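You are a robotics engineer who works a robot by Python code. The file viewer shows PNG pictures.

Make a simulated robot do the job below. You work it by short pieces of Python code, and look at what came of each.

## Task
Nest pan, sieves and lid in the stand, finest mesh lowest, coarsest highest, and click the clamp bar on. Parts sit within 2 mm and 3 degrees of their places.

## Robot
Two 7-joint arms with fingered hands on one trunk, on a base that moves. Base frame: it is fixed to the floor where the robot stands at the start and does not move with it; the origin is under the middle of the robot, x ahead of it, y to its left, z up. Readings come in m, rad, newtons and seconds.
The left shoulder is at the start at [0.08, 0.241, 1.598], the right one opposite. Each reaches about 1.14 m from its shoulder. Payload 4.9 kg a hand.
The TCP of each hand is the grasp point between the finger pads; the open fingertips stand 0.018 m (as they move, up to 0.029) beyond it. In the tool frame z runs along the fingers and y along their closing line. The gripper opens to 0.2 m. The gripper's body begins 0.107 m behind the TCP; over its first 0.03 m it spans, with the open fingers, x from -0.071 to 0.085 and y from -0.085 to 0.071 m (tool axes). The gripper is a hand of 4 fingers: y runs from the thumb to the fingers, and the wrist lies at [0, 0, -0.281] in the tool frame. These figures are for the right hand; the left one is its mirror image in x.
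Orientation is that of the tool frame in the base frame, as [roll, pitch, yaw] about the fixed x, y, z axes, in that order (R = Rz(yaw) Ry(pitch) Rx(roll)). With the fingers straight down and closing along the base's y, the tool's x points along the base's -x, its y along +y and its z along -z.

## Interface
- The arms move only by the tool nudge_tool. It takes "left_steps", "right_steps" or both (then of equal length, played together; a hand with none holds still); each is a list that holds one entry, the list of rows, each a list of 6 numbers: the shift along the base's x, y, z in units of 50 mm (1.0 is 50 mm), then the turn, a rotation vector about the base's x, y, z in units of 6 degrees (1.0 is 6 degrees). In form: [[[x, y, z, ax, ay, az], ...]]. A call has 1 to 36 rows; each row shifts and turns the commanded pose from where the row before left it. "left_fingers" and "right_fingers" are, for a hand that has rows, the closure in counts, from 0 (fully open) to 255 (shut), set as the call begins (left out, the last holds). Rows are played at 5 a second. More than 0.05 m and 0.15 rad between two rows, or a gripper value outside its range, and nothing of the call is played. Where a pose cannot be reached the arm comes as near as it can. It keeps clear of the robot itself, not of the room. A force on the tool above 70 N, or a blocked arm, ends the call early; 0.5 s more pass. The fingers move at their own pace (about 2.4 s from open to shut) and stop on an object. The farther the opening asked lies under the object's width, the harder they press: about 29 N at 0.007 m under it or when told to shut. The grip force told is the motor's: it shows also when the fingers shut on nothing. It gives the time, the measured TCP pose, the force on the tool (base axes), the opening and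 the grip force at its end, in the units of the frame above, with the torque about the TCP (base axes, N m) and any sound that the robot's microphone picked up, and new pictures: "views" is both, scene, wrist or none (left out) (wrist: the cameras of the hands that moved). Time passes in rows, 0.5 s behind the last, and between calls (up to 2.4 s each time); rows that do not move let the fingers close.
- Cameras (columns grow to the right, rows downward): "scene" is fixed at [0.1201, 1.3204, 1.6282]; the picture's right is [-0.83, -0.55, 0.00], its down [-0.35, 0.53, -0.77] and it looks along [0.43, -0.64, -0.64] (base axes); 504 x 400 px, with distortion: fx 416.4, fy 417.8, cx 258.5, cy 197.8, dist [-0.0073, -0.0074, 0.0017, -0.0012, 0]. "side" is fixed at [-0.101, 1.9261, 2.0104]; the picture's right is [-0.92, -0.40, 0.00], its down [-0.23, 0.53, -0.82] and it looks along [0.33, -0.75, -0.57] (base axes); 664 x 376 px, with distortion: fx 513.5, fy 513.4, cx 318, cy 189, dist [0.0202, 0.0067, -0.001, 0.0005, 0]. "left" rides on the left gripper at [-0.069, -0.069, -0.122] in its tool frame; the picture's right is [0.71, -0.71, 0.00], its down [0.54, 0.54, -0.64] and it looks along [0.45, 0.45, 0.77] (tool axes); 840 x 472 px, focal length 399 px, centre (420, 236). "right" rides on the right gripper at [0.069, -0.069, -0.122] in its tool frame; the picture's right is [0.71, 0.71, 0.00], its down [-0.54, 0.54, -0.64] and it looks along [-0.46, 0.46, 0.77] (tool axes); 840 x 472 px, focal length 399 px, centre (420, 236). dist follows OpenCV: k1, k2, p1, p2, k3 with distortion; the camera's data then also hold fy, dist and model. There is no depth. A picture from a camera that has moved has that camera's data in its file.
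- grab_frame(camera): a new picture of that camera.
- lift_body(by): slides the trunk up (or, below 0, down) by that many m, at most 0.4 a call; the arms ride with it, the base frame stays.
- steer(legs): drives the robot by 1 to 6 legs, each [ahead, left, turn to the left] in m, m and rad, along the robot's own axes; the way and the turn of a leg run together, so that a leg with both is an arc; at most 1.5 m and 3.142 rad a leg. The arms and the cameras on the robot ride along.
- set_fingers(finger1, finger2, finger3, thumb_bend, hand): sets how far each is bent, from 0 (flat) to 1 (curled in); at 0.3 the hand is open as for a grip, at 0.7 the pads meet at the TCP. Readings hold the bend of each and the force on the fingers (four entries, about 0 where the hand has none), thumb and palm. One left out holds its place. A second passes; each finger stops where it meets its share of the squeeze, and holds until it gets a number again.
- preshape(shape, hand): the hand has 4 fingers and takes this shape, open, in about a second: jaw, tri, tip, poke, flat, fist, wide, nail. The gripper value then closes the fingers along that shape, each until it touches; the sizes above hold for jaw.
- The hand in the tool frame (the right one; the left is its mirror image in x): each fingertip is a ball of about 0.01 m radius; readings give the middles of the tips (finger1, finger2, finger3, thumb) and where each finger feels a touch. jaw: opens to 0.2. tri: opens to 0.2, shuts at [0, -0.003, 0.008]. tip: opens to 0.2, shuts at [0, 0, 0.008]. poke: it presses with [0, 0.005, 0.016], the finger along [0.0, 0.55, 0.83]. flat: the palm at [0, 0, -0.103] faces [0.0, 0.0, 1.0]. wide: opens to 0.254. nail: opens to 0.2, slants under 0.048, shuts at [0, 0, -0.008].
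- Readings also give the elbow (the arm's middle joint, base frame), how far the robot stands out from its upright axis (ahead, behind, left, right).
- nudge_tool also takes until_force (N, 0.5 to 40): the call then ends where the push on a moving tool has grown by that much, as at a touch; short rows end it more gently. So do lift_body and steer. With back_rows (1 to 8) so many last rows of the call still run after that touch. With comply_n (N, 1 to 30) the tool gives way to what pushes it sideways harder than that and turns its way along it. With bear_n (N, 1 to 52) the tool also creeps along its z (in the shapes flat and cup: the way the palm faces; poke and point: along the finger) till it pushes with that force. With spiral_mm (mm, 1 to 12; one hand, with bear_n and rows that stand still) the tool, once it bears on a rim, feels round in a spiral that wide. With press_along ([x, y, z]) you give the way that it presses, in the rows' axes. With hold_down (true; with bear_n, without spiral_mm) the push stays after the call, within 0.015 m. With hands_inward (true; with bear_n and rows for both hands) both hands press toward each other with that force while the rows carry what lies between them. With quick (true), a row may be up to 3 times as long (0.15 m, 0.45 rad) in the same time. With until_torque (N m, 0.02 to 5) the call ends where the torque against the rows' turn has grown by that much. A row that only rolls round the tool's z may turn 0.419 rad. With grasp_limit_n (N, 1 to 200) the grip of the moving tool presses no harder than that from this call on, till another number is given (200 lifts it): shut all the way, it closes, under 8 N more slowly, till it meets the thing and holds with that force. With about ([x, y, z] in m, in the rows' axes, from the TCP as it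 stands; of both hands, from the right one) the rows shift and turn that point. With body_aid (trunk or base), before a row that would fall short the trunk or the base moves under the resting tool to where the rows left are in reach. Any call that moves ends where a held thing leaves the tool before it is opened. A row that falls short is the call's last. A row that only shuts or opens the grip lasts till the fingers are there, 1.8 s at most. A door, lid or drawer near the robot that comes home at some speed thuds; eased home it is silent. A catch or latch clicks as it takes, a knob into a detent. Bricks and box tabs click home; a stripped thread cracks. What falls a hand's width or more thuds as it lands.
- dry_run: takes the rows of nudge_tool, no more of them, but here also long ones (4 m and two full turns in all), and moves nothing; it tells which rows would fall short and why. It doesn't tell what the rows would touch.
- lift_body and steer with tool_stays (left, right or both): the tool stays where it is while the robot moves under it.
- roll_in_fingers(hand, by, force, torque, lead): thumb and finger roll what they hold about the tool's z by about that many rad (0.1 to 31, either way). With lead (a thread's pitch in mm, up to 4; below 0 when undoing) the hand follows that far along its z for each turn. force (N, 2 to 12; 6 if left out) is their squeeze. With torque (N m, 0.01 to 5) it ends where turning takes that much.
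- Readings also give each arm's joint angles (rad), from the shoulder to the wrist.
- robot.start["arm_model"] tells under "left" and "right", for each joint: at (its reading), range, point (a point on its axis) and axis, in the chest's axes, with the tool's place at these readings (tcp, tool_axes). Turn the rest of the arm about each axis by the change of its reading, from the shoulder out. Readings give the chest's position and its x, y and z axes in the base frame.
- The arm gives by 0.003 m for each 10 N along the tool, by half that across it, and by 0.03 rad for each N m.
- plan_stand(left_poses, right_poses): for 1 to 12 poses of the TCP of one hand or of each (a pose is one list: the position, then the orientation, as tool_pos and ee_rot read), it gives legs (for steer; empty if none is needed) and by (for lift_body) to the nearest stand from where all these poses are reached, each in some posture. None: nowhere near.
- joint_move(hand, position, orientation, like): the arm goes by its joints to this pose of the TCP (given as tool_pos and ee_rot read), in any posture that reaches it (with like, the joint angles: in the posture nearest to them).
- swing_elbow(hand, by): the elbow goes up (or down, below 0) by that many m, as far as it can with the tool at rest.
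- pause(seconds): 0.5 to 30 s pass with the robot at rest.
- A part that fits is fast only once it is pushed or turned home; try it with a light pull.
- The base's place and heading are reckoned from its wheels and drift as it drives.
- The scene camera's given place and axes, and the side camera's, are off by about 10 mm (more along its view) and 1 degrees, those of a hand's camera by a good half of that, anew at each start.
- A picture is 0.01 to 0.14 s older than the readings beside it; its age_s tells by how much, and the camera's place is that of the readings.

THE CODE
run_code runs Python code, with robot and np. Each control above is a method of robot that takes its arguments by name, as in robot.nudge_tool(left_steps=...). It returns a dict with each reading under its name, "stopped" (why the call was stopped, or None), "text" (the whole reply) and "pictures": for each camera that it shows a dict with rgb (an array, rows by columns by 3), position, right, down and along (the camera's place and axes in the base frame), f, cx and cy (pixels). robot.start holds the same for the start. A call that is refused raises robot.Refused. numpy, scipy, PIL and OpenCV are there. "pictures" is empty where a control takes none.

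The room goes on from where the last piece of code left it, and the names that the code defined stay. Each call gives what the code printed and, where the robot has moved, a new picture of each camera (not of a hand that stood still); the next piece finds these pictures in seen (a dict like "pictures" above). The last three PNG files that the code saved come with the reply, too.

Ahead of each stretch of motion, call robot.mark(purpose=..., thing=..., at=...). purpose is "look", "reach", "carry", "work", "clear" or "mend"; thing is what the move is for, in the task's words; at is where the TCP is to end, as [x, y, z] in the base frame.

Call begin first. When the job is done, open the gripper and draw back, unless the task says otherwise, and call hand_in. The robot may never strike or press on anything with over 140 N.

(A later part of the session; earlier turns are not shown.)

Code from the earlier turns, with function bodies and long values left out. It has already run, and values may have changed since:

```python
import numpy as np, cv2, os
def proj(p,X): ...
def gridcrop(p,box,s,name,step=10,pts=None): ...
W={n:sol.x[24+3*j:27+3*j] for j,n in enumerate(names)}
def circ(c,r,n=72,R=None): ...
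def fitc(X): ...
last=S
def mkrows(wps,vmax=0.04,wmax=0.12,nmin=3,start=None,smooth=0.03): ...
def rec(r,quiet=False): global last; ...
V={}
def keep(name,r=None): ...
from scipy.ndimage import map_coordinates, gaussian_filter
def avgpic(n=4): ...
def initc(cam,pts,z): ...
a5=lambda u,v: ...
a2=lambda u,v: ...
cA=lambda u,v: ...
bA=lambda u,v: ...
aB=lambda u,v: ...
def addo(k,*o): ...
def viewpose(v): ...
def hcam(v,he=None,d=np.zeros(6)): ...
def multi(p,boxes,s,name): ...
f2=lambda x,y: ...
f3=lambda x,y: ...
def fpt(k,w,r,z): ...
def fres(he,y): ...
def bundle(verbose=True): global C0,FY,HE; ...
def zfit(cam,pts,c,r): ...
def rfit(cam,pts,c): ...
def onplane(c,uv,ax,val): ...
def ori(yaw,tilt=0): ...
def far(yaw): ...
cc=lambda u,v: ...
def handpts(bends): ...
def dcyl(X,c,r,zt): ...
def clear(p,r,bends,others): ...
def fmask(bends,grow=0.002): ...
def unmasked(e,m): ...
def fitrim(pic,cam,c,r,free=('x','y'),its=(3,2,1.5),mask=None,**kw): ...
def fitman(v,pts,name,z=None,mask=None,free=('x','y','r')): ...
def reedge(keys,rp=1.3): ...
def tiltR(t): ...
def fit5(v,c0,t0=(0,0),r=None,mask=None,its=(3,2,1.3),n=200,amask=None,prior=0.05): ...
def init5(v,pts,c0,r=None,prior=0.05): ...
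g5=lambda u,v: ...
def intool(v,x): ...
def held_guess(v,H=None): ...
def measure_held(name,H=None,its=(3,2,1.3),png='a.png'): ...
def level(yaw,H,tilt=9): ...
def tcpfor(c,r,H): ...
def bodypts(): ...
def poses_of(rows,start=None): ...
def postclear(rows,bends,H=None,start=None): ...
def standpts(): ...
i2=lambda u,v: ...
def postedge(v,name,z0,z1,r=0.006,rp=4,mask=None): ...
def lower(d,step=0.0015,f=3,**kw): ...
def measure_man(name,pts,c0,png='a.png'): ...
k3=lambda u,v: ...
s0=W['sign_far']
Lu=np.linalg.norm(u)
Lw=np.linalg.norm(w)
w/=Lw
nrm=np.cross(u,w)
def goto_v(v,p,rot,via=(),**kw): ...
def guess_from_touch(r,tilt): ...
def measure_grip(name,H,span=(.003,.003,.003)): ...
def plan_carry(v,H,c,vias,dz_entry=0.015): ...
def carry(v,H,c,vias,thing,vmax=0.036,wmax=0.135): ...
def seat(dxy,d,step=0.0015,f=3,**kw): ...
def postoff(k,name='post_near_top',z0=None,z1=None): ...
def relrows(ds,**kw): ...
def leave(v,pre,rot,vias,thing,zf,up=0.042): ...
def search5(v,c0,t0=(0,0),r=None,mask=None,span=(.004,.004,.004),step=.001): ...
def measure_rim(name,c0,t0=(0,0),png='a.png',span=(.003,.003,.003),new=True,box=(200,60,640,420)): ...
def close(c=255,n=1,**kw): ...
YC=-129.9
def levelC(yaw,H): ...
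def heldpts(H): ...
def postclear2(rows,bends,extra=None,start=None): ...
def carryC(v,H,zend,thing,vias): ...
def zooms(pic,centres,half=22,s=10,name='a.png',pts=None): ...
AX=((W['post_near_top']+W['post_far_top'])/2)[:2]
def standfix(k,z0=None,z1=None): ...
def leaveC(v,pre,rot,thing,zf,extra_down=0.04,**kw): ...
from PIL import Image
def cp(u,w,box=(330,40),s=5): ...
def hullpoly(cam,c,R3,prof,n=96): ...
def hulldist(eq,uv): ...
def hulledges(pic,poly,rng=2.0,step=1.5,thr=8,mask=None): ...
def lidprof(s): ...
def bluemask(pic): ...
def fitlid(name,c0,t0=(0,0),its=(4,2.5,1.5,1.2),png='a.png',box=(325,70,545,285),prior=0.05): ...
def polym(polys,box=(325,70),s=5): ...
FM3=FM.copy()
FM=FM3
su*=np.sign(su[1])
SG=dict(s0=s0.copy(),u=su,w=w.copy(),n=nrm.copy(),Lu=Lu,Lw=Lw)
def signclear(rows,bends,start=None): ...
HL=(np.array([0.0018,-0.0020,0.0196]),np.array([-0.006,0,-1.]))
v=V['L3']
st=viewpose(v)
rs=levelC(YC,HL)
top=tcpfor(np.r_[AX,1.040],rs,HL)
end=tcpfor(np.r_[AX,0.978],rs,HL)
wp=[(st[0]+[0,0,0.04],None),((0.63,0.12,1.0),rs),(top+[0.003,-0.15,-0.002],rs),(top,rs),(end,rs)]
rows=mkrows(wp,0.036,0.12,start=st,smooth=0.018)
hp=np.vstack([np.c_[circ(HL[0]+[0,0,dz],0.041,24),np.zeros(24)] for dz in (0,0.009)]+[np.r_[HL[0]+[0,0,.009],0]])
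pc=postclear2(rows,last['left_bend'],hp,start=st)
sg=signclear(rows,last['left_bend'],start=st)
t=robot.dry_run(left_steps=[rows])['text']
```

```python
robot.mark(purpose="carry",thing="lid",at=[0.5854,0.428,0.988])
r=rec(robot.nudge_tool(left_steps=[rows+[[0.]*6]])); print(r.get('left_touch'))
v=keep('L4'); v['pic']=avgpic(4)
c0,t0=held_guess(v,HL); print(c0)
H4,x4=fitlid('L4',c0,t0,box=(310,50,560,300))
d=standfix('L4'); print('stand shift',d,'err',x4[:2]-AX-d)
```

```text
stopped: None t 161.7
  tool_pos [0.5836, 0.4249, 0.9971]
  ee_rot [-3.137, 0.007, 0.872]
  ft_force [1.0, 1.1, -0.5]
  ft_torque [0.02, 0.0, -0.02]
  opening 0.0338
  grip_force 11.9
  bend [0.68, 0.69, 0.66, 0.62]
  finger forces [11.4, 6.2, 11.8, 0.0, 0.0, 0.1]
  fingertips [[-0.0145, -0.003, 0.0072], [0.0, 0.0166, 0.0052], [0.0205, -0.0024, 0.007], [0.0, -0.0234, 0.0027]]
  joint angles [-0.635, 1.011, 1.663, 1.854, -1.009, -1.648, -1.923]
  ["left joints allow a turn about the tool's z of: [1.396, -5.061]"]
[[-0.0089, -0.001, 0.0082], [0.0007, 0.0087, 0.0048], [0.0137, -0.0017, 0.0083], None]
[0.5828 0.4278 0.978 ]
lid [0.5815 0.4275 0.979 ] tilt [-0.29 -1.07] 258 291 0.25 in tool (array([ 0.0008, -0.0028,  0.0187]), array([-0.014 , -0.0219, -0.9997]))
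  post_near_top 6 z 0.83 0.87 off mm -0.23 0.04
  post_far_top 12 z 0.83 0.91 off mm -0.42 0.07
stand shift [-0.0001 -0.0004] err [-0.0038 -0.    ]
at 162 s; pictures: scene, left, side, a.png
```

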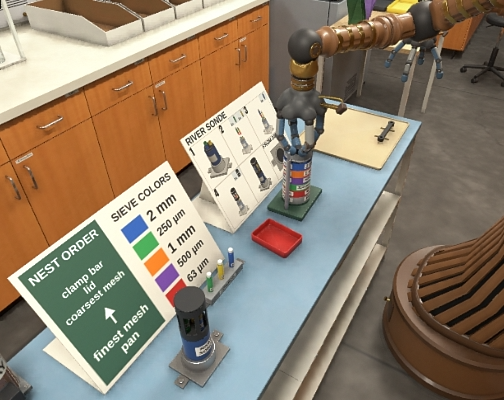

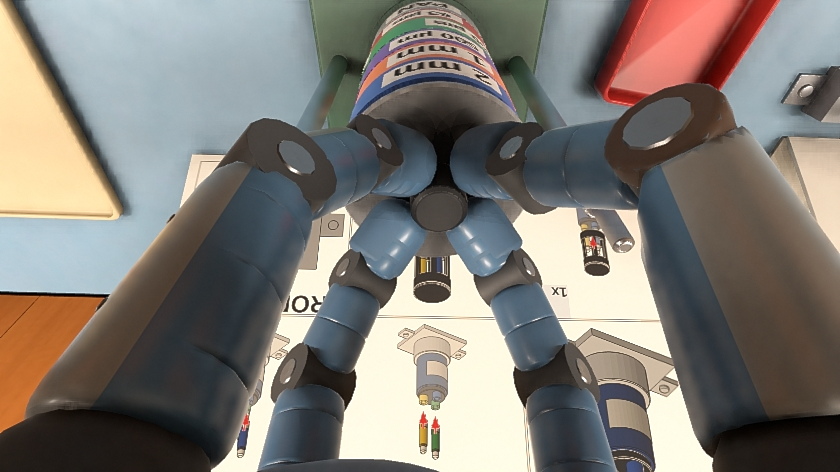

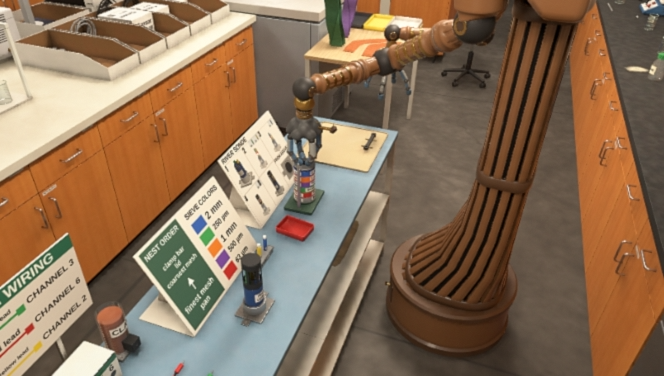

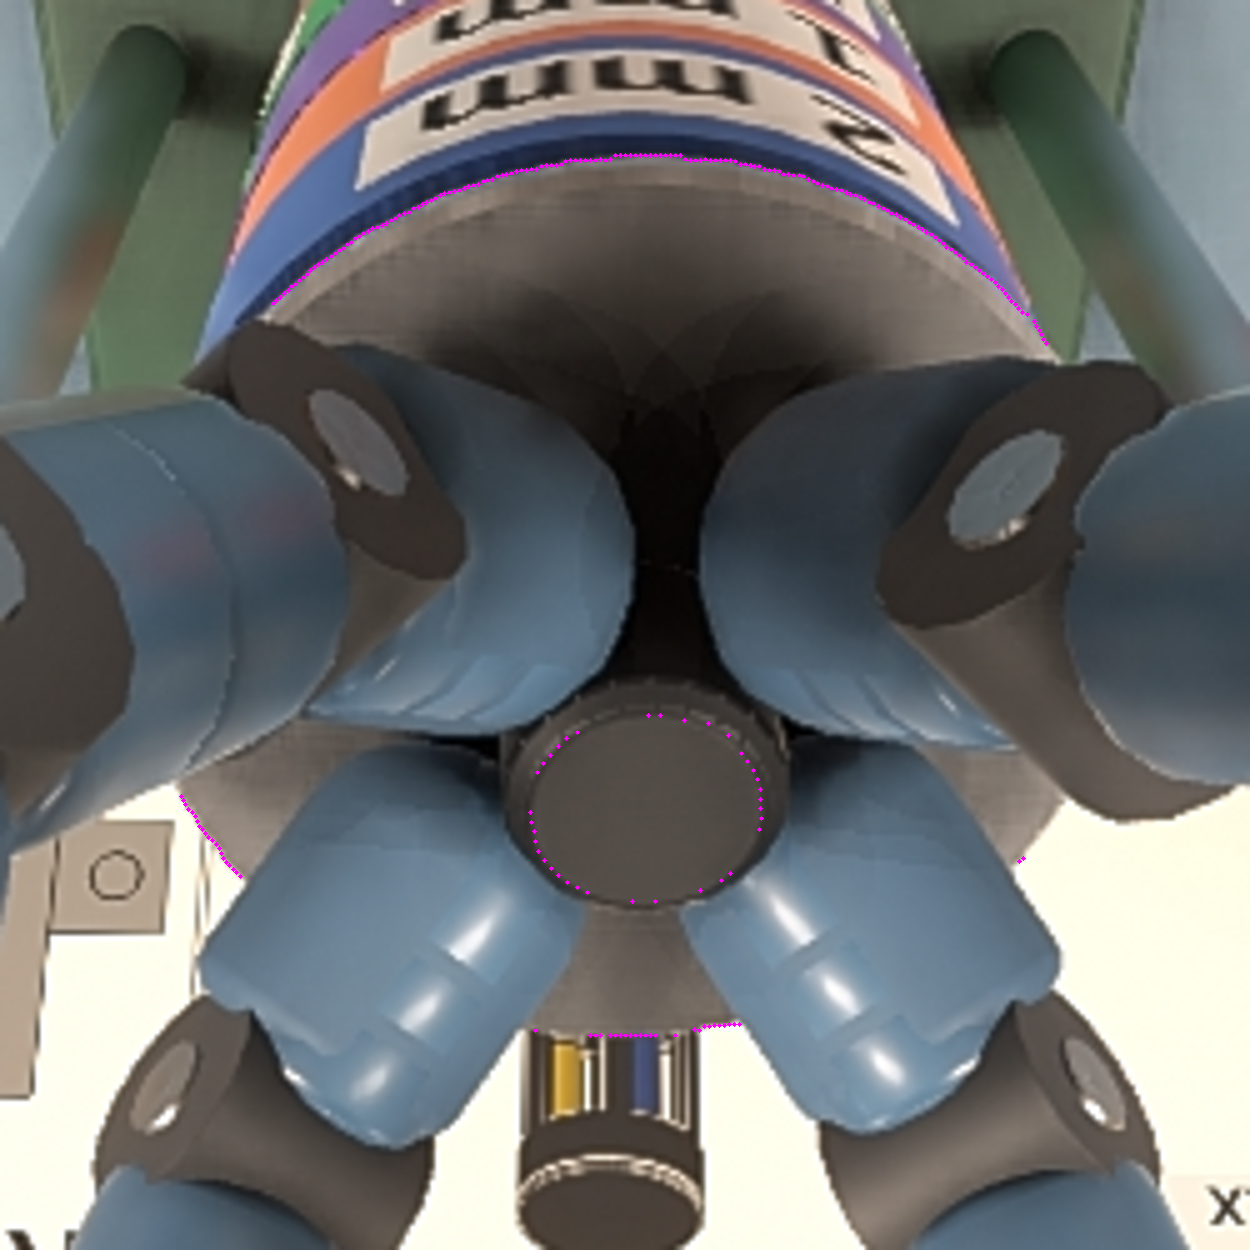

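```python
rows=[[0.0028/2/0.05,0,-0.0008/0.05,0.1/6,0.35/6,0]]*2+[[0,0,-0.0015/0.05,0,0,0]]*9
r=rec(robot.nudge_tool(left_steps=[rows],until_force=3)); print(r.get('left_touch'))
v=keep('L5'); v['pic']=avgpic(4)
c0,t0=held_guess(v,H4); print(c0)
H5,x5=fitlid('L5',c0,t0,box=(310,50,560,300))
d=standfix('L5'); print('stand shift',d,'err',x5[:2]-AX-d)
```

```text
stopped: stopped in row 9 (left hand): the force on the tool changed by as much as was asked; the commanded pose now lies on the row's line, as far along as the tool got t 166.4
  tool_pos [0.5873, 0.4249, 0.9902]
  ee_rot [-3.124, 0.013, 0.87]
  ft_force [-0.7, 0.6, 1.5]
  ft_torque [0.04, 0.02, 0.0]
  opening 0.0338
  grip_force 11.9
  bend [0.68, 0.69, 0.66, 0.62]
  finger forces [13.5, 6.1, 12.6, 0.0, 0.0, 0.0]
  fingertips [[-0.0145, -0.003, 0.0072], [0.0, 0.0166, 0.0052], [0.0196, -0.0039, 0.0071], [0.0, -0.0234, 0.0027]]
  joint angles [-0.632, 1.0, 1.662, 1.826, -1.014, -1.639, -1.902]
  ["left joints allow a turn about the tool's z of: [1.396, -5.061]", "stopped in row 9 (left hand): the force on the tool changed by as much as was asked; the commanded pose now lies on the row's line, as far along as the tool got"]
[[-0.0092, -0.001, 0.0087], [0.0002, 0.0094, 0.0046], [0.0142, -0.0019, 0.0088], None]
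[0.5852 0.4277 0.9714]
lid [0.5852 0.4279 0.9709] tilt [0.17 0.07] 251 284 0.22 in tool (array([ 0.0009, -0.0029,  0.0191]), array([-0.0132, -0.0144, -0.9998]))
  post_near_top 7 z 0.83 0.87 off mm -0.79 0.02
  post_far_top 11 z 0.83 0.91 off mm 0.08 0.06
stand shift [ 0.0008 -0.0003] err [-0.0009  0.0002]
at 167 s; pictures: scene, left, side, a.png
```

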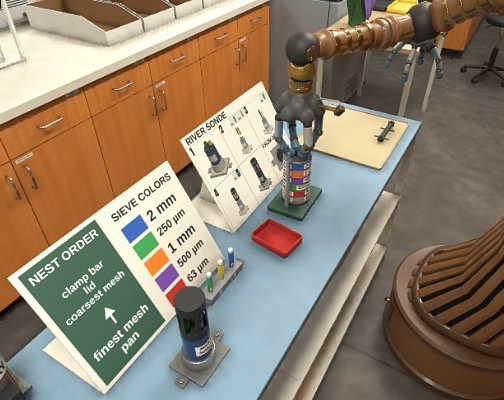

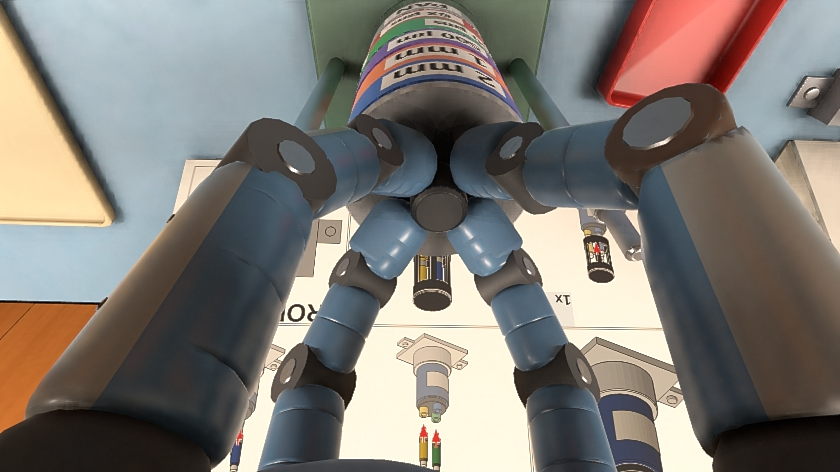

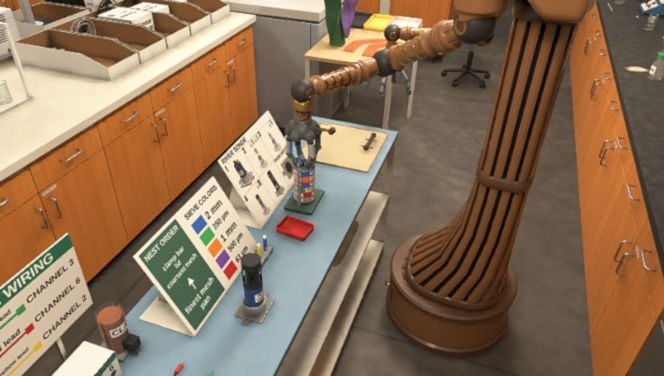

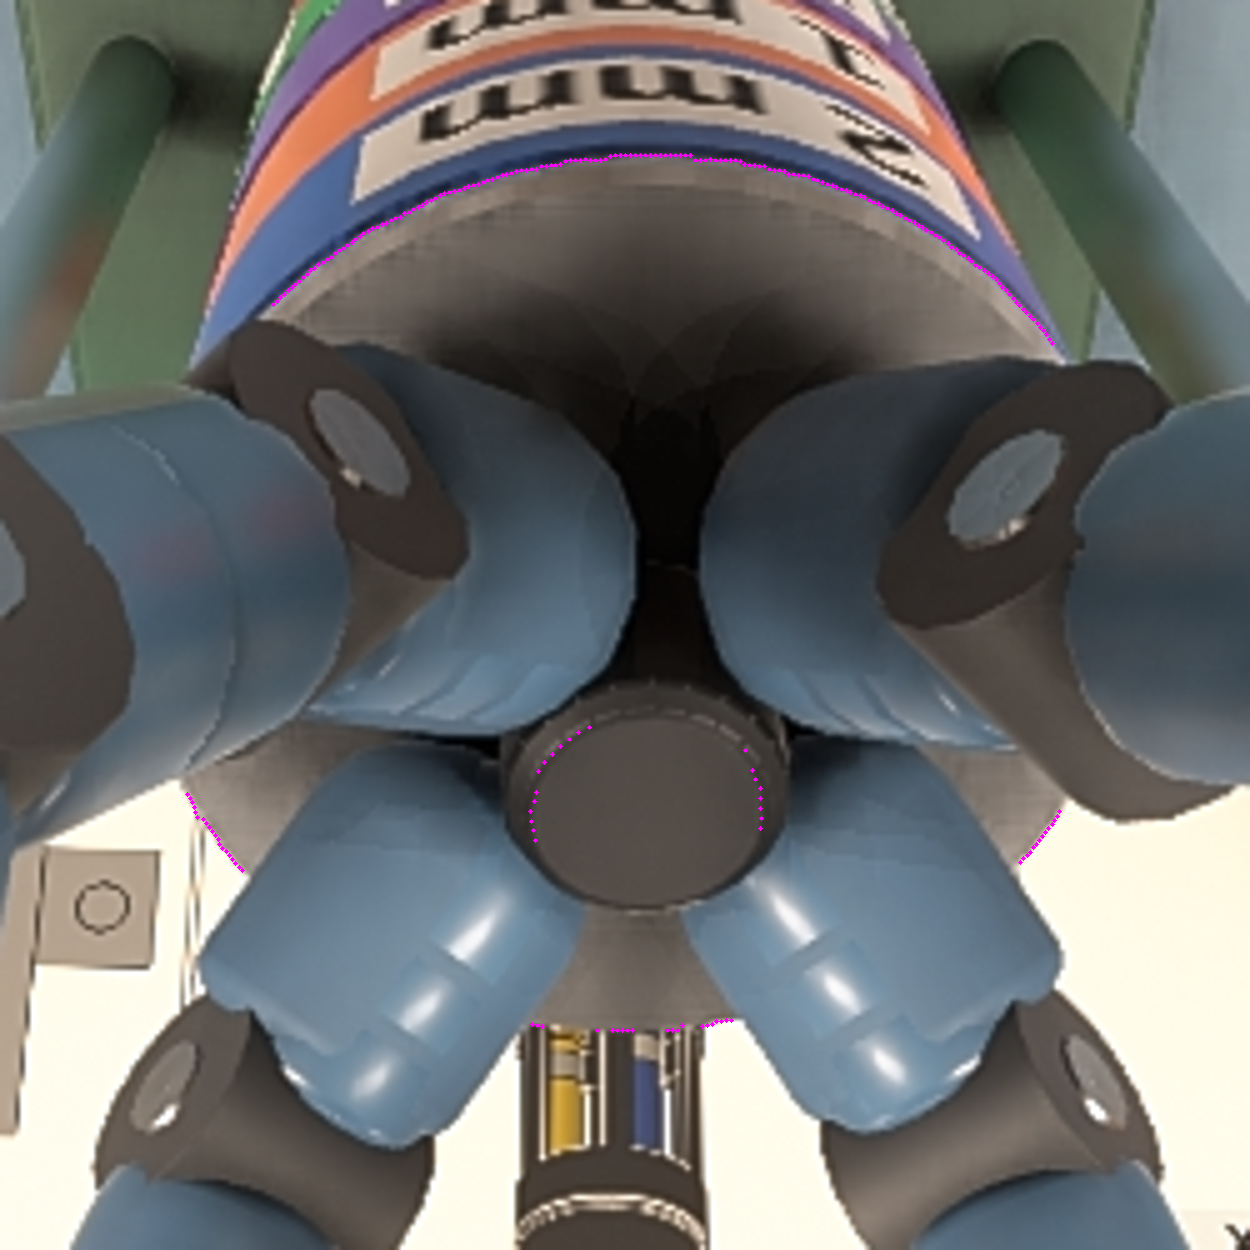

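```python
v=V['L5']; cam=hcam(v); print(viewpose(v)[0])
cB=np.r_[AX+d+[-0.0006,-0.0001],0.9652]
pts=proj(cam,circ(cB,0.0409,180))
gridcrop(v['pic'],(350,50,530,130),8,'a.png',pts=pts)
v4=V['L4']; pts=proj(hcam(v4),circ(np.r_[AX+[-0.0007,-0.0005],0.9652],0.0409,180))
gridcrop(v4['pic'],(350,50,530,130),8,'b.png',pts=pts)
for k in ('scene','side'):
    ps=[robot.grab_frame(camera=k)['pictures'][k] for i in range(6)]
    q=dict(ps[0]); q['rgb']=np.mean([p['rgb'].astype(float) for p in ps],0).round().astype(np.uint8)
    if k=='scene': gridcrop(q,(265,125,335,225),10,'c.png')
```

```text
[0.5872 0.4252 0.99  ]
at 170 s; pictures: a.png, b.png, c.png
```

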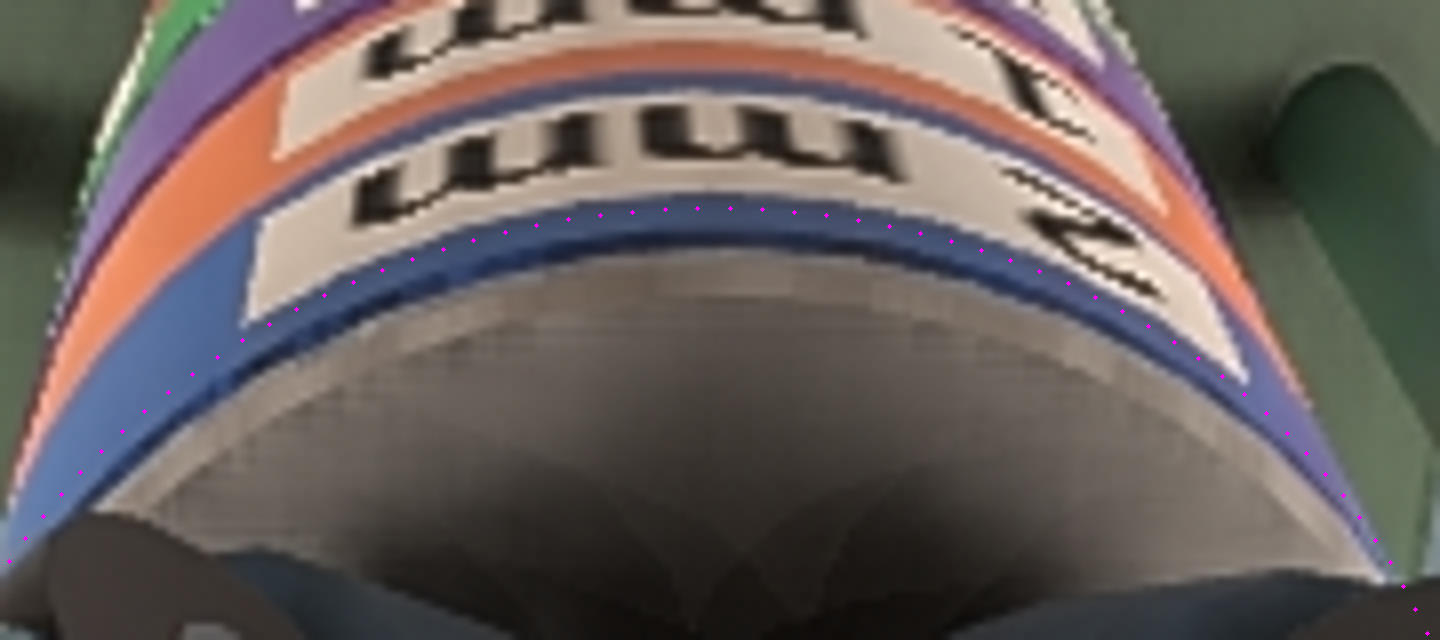

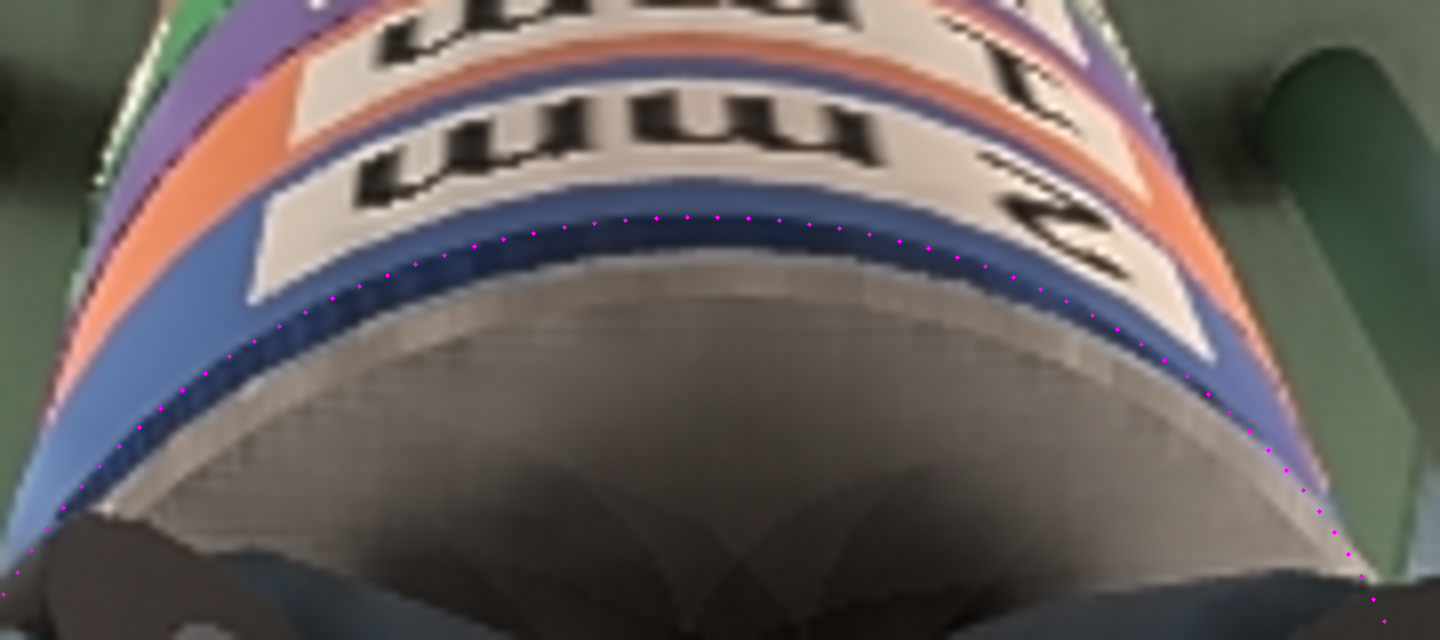

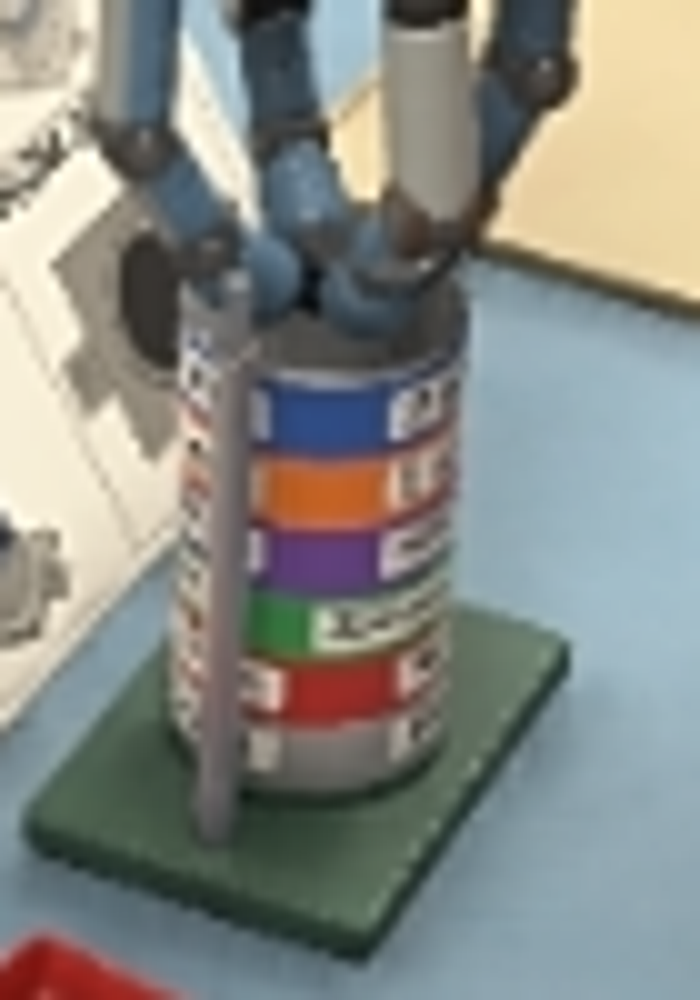

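```python
def unwrap(v,dxy=(0,0),zr=(0.815,0.975),th=(125,245),R=0.0409):
    cam=hcam(v); zs=np.arange(zr[1],zr[0],-0.00025); ths=np.radians(np.arange(th[0],th[1],0.3))
    T,Z=np.meshgrid(ths,zs); X=np.stack([AX[0]+dxy[0]+R*np.cos(T),AX[1]+dxy[1]+R*np.sin(T),Z],-1)
    uv=proj(cam,X.reshape(-1,3)).reshape(*T.shape,2).astype(np.float32)
    return cv2.remap(v['pic']['rgb'],uv[...,0]-.5,uv[...,1]-.5,cv2.INTER_CUBIC)
ims=[unwrap(V[k]) for k in ('B7','L4','L5')]
im=np.hstack(ims)
for z in (0.846,0.8695,0.8934,0.9179,0.9419,0.9652):
    y=int((0.975-z)/0.00025); im[y,::6]=(255,0,255)
Image.fromarray(im).save('a.png')
for k in ('B5','B6','B7','L4','L5'): print(k,viewpose(V[k])[0],V[k]['pos'],(viewpose(V[k])[1]*V[k]['rot'].inv()).as_rotvec().round(4))
```

```text
B5 [0.5871 0.428  0.9835] [0.5874 0.4268 0.9839] [ 0.0005 -0.0011  0.0003]
B6 [0.5858 0.4261 0.9658] [0.5861 0.426  0.9661] [-0.0017 -0.0006  0.0008]
B7 [0.5854 0.4259 0.9655] [0.5857 0.4259 0.9658] [-0.0015 -0.0006  0.0008]
L4 [0.5833 0.4252 0.9976] [0.5836 0.4249 0.9971] [ 0.0007 -0.0009 -0.0012]
L5 [0.5872 0.4252 0.99  ] [0.5873 0.4249 0.9902] [ 0.0007 -0.0012  0.0008]
at 170 s; pictures: a.png
```

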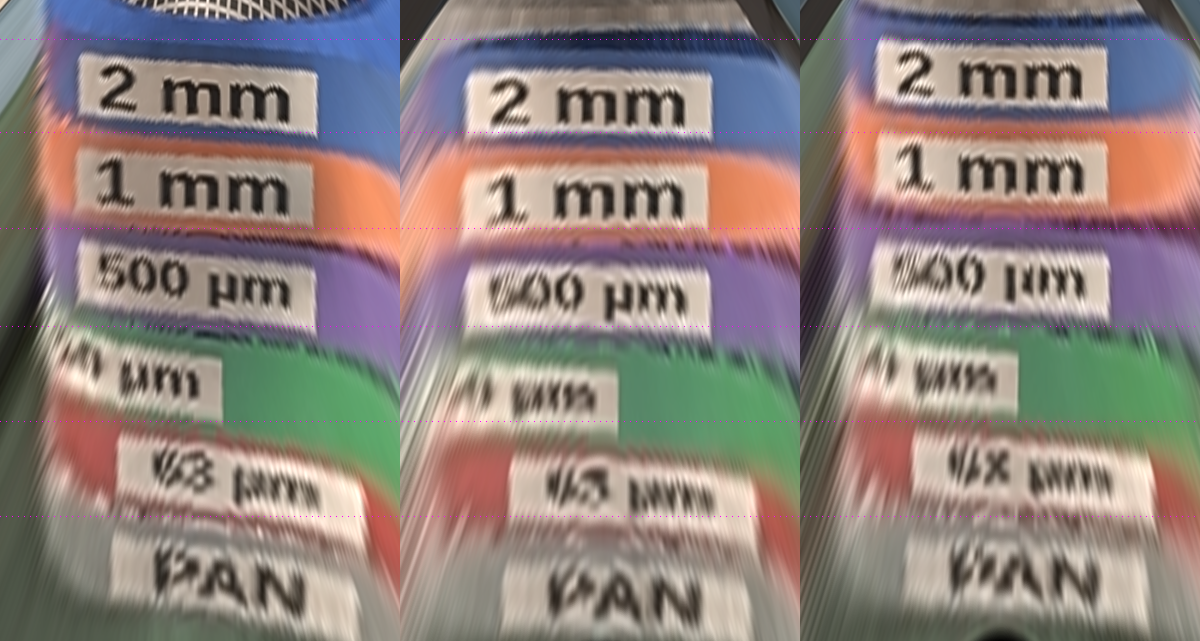

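```python
robot.mark(purpose="work",thing="lid",at=[0.5855,0.4256,0.990])
relrows([(-0.0008,0.00025,0),(-0.0008,0.00025,0)])
close(255,grasp_limit_n=3)
print(last['left_fingertips'],last['left_finger forces'])
v=keep('L6'); v['pic']=avgpic(4)
c0,t0=held_guess(v,H5); print(c0)
H6,x6=fitlid('L6',c0,t0,box=(310,50,560,300),png='b.png')
d=standfix('L6'); print('stand shift',d,'err',x6[:2]-AX-d)
im=np.hstack([unwrap(V['L4'],(-0.0001,-0.0004)),unwrap(V['L5'],(0.0008,-0.0003)),unwrap(V['L6'],d)])
for z in (0.846,0.8695,0.8934,0.9179,0.9419,0.9652): im[int((0.975-z)/0.00025),::6]=(255,0,255)
Image.fromarray(im).save('a.png')
```

```text
stopped: None t 171.5
  tool_pos [0.5865, 0.4249, 0.9909]
  ee_rot [-3.124, 0.011, 0.87]
  ft_force [-0.1, 0.2, 2.2]
  ft_torque [0.01, 0.02, -0.02]
  opening 0.0338
  grip_force 11.6
  bend [0.68, 0.69, 0.66, 0.62]
  finger forces [13.9, 6.1, 13.6, 0.0, 0.0, 0.1]
  fingertips [[-0.0145, -0.003, 0.0072], [0.0, 0.0166, 0.0052], [0.0196, -0.0039, 0.0071], [0.0, -0.0234, 0.0027]]
  joint angles [-0.634, 0.998, 1.662, 1.829, -1.011, -1.641, -1.904]
  ["left joints allow a turn about the tool's z of: [1.396, -5.061]"]
  touch [[-0.0087, -0.0006, 0.009], [0.0005, 0.0099, 0.005], [0.0135, -0.003, 0.0078], None]
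stopped: None t 172.3
  tool_pos [0.5863, 0.4252, 0.9912]
  ee_rot [-3.124, 0.011, 0.87]
  ft_force [-0.6, 1.0, 4.0]
  ft_torque [0.04, 0.01, 0.03]
  opening 0.0343
  grip_force 4.5
  bend [0.68, 0.68, 0.66, 0.61]
  finger forces [8.8, 2.9, 9.6, 0.1, 0.0, 0.0]
  fingertips [[-0.0155, -0.0029, 0.0066], [-0.0004, 0.0166, 0.0056], [0.0201, -0.0031, 0.007], [-0.0002, -0.0283, 0.0062]]
  joint angles [-0.632, 0.998, 1.662, 1.829, -1.012, -1.639, -1.904]
  ["left joints allow a turn about the tool's z of: [1.396, -5.061]"]
  touch [[-0.0092, -0.0008, 0.0088], [0.001, 0.0097, 0.0063], [0.0135, -0.0009, 0.01], None]
[[-0.0155, -0.0029, 0.0066], [-0.0004, 0.0166, 0.0056], [0.0201, -0.0031, 0.007], [-0.0002, -0.0283, 0.0062]] [8.8, 2.9, 9.6, 0.1, 0.0, 0.0]
[0.5838 0.4283 0.9713]
lid [0.5841 0.4272 0.9702] tilt [ 1.49 -2.32] 210 230 0.23 in tool (array([ 0.0003, -0.0019,  0.0202]), array([-0.0565, -0.0298, -0.998 ]))
  post_near_top 5 z 0.83 0.865 off mm -1.0 0.02
  post_far_top 10 z 0.83 0.905 off mm 0.14 0.05
stand shift [ 0.001  -0.0004] err [-0.0023 -0.0003]
at 173 s; pictures: scene, side, b.png, a.png
```

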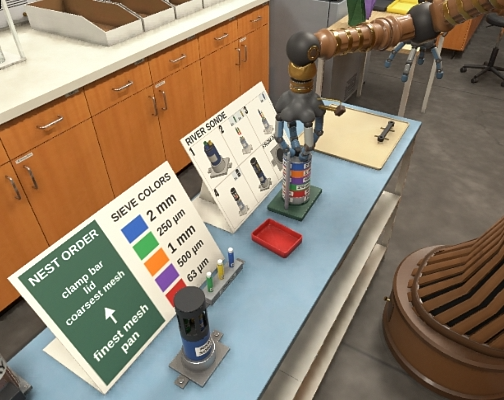

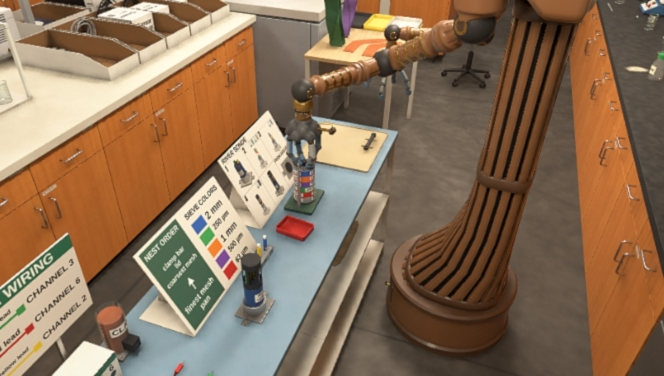

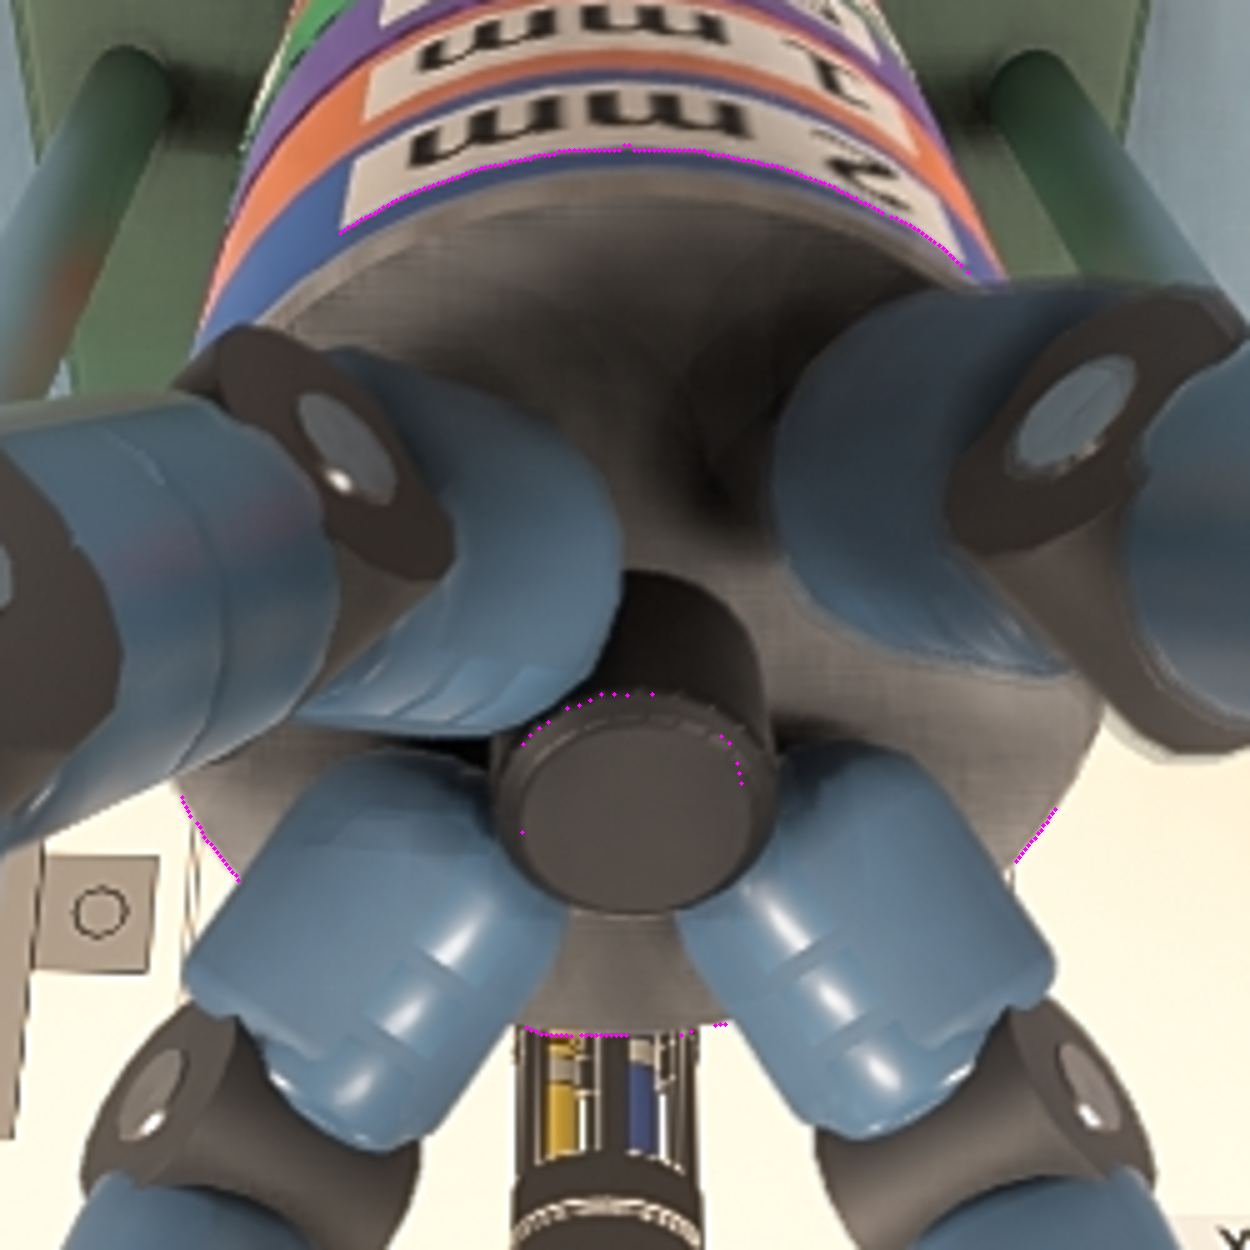

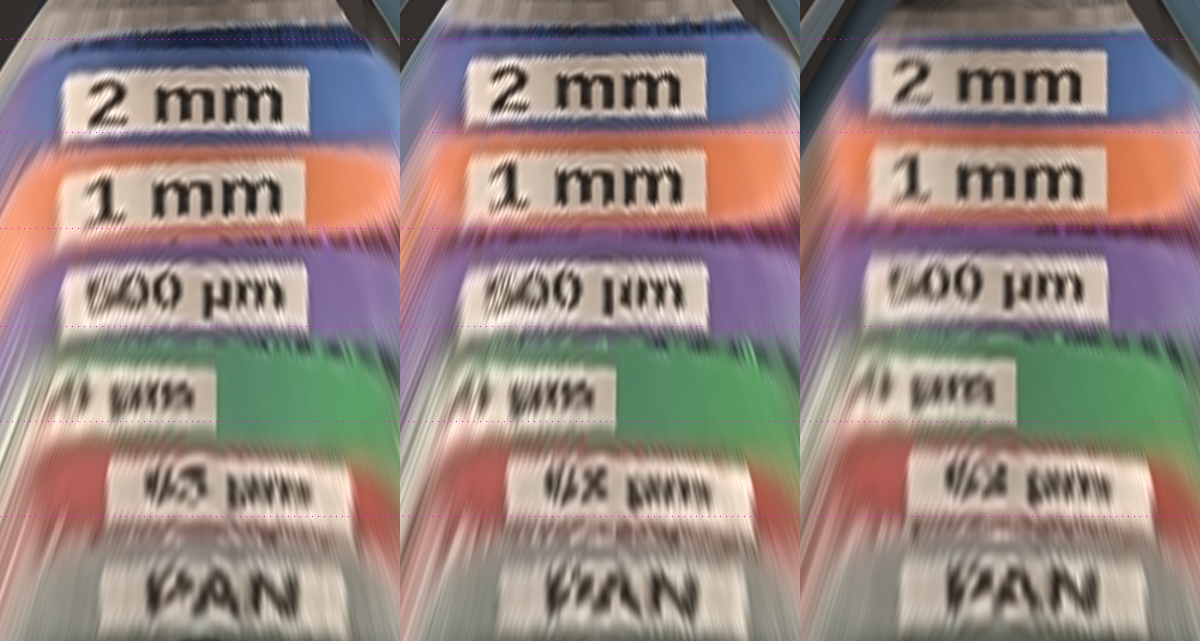

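```python
v=keep('L7'); v['pic']=avgpic(4); cam=hcam(v)
d=standfix('L7'); print(d)
gridcrop(v['pic'],(310,50,560,300),5,'b.png',pts=np.vstack([proj(cam,circ(np.r_[AX+d,0.9692],0.0405)),proj(cam,circ(np.r_[AX+d,0.9692+0.0198],0.0086,24))]))
H7,x7=fitlid('L7',[0.5848,0.4272,0.9705],(0,0),its=(2,1.5,1.2),box=(310,50,560,300),png='a.png',prior=0.01)
print('err',x7[:2]-AX-d)
```

```text
post_near_top 5 z 0.83 0.865 off mm -0.92 0.02
  post_far_top 10 z 0.83 0.905 off mm 0.08 0.05
[ 0.0009 -0.0004]
lid [0.585  0.4277 0.9707] tilt [-0.82 -1.09] 154 187 0.35 in tool (array([ 0.0012, -0.0015,  0.0199]), array([-0.0118, -0.0395, -0.9992]))
err [-0.0013  0.0001]
at 175 s; pictures: b.png, a.png
```

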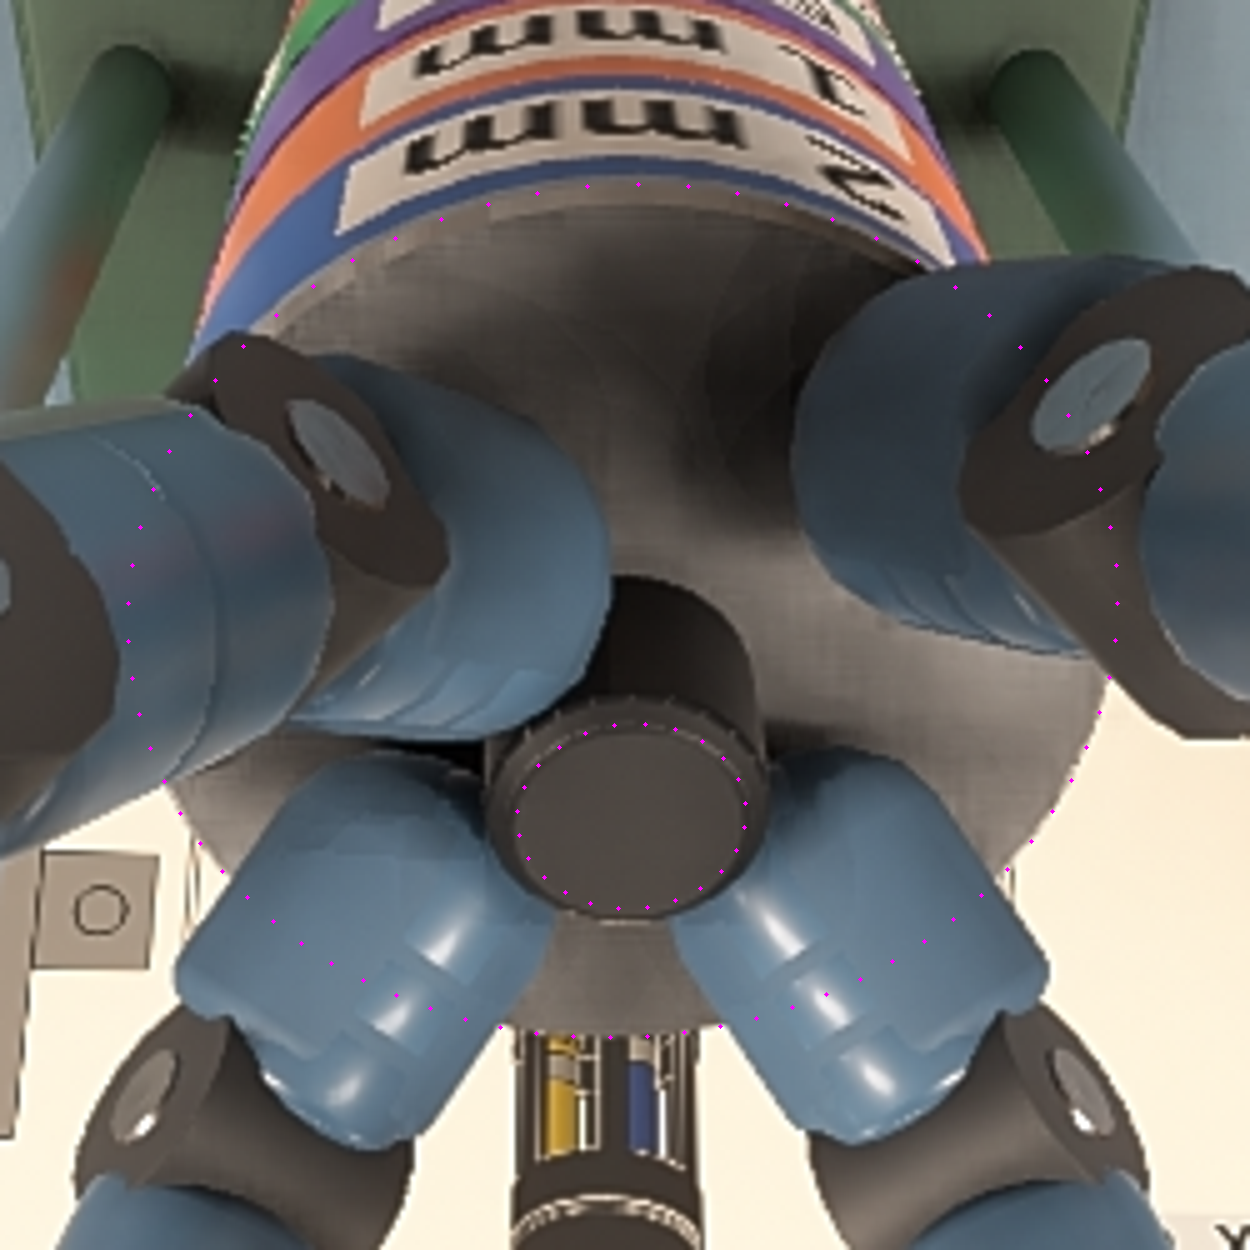

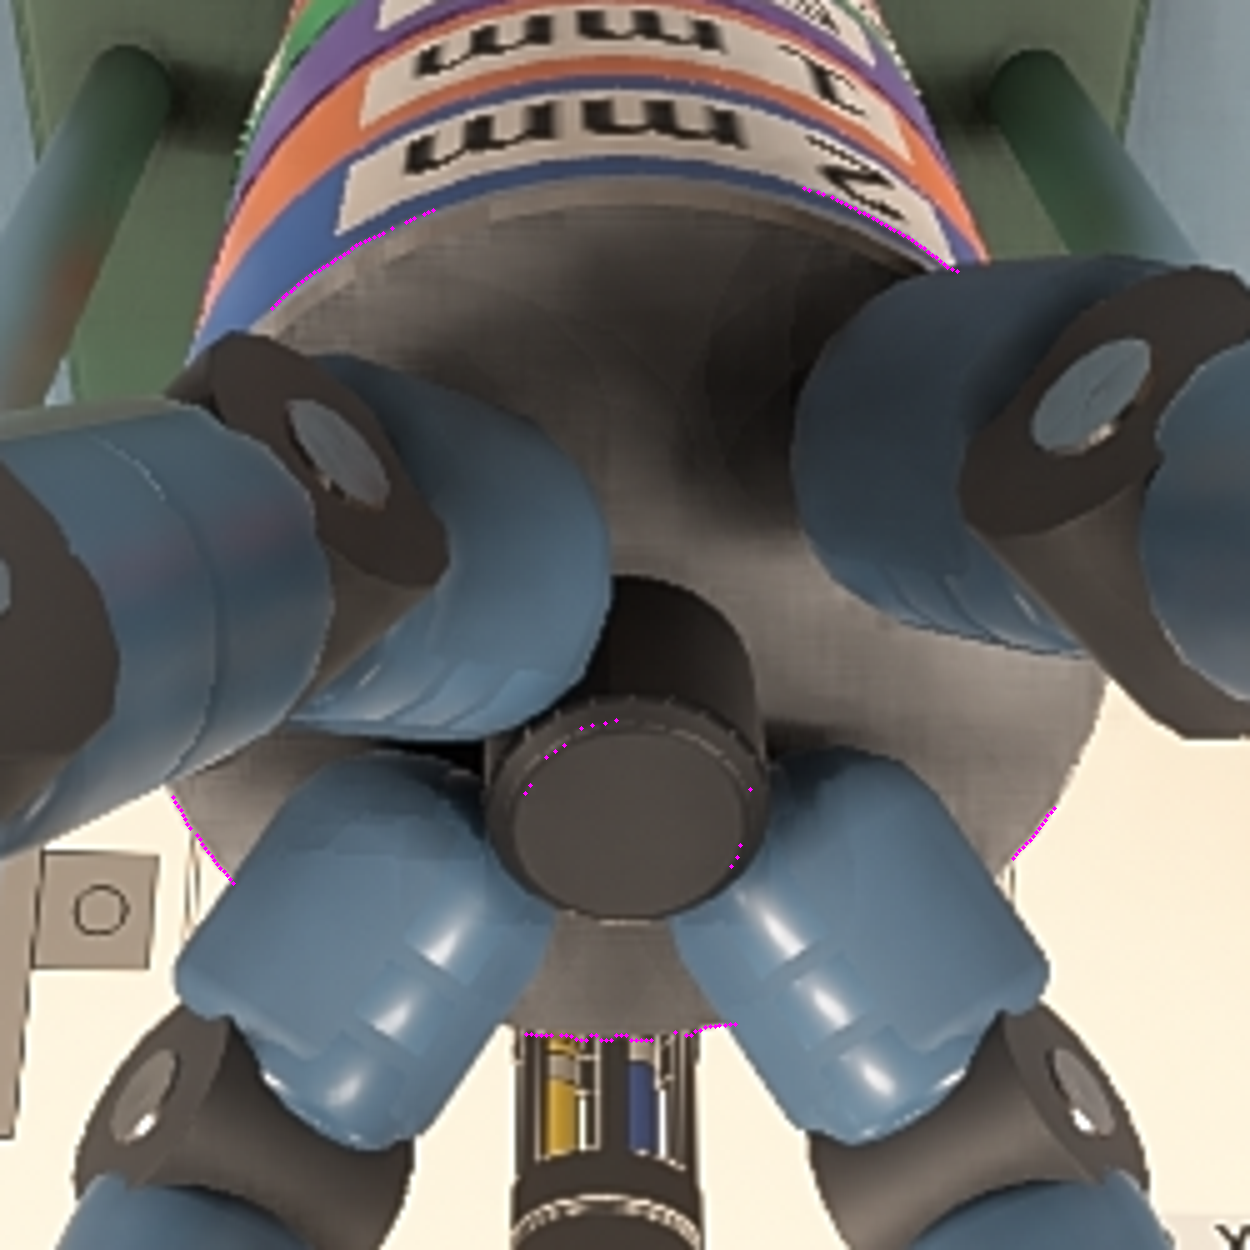

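```python
from scipy.optimize import minimize
ZR=[0.846,0.8695,0.8934,0.9179,0.9419,0.9652]; NM=['pan','red','green','purple','orange','blue']
OFF0=np.array([[-1.0,0],[-0.9,0],[-0.9,0],[-0.1,-0.4],[-0.4,0.6],[-0.6,-0.1]])/1000
def patch(v,dxy,z0,z1,th=(142,212),R=0.0409):
    cam=hcam(v); T,Z=np.meshgrid(np.radians(np.arange(th[0],th[1],0.5)),np.arange(z0,z1,0.0005))
    X=np.stack([AX[0]+dxy[0]+R*np.cos(T),AX[1]+dxy[1]+R*np.sin(T),Z],-1); uv=proj(cam,X.reshape(-1,3))
    if 'g' not in v: v['g']=gaussian_filter(v['pic']['rgb'].astype(float),(0.6,0.6,0))
    P=np.stack([map_coordinates(v['g'][...,k],[uv[:,1]-.5,uv[:,0]-.5],order=1,mode='nearest') for k in range(3)],1); P=P-P.mean(0); return P/np.linalg.norm(P)
def layers(k,ref='L4',dref=(-0.0001,-0.0004),quiet=False):
    out=[]
    for i,z in enumerate(ZR):
        z0,z1=z-0.0215,z-0.006
        if i==0: z0=z-0.018
        A=patch(V[ref],OFF0[i]+dref,z0,z1)
        f=lambda y:-(A*patch(V[k],y/1000,z0,z1)).sum()
        g=[(f(np.array([a,b])),a,b) for a in np.arange(-4,4.1,0.5) for b in np.arange(-4,4.1,1.0)]; g.sort()
        s=minimize(f,g[0][1:],method='Nelder-Mead',options=dict(xatol=0.02,fatol=1e-5,initial_simplex=np.array(g[0][1:])+[[0,0],[.3,0],[0,.3]])); out.append(np.r_[s.x,-s.fun])
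    out=np.array(out)
    if not quiet: print(k,'raw',[(n,o.round(2).tolist()) for n,o in zip(NM,out)])
    rel=out[:,:2]-(out[:2,:2]-OFF0[:2]*1000).mean(0); print(k,'vs pan/red',[(n,o.round(1).tolist()) for n,o in zip(NM,rel)])
    return out
for k in ('L5','L6','L7'): layers(k)
```

```text
L5 raw [('pan', [-0.1, -0.37, 0.93]), ('red', [-0.06, -0.42, 0.93]), ('green', [-0.02, -0.28, 0.99]), ('purple', [0.76, -0.68, 0.96]), ('orange', [1.14, 0.08, 0.99]), ('blue', [1.17, -0.1, 0.99])]
L5 vs pan/red [('pan', [-1.0, 0.0]), ('red', [-0.9, -0.0]), ('green', [-0.9, 0.1]), ('purple', [-0.1, -0.3]), ('orange', [0.3, 0.5]), ('blue', [0.3, 0.3])]
L6 raw [('pan', [0.21, -0.38, 0.95]), ('red', [0.38, -0.39, 0.93]), ('green', [0.53, -0.31, 0.99]), ('purple', [1.4, -0.8, 0.98]), ('orange', [1.75, -0.13, 0.99]), ('blue', [1.86, -0.36, 0.99])]
L6 vs pan/red [('pan', [-1.0, 0.0]), ('red', [-0.9, -0.0]), ('green', [-0.7, 0.1]), ('purple', [0.2, -0.4]), ('orange', [0.5, 0.3]), ('blue', [0.6, 0.0])]
L7 raw [('pan', [0.39, -0.36, 0.94]), ('red', [0.65, -0.4, 0.97]), ('green', [0.82, -0.49, 0.98]), ('purple', [1.85, -1.02, 0.97]), ('orange', [2.27, -0.41, 0.99]), ('blue', [2.45, -0.72, 0.96])]
L7 vs pan/red [('pan', [-1.1, 0.0]), ('red', [-0.8, -0.0]), ('green', [-0.6, -0.1]), ('purple', [0.4, -0.6]), ('orange', [0.8, -0.0]), ('blue', [1.0, -0.3])]
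at 175 s; pictures: none, as the robot has not moved
```

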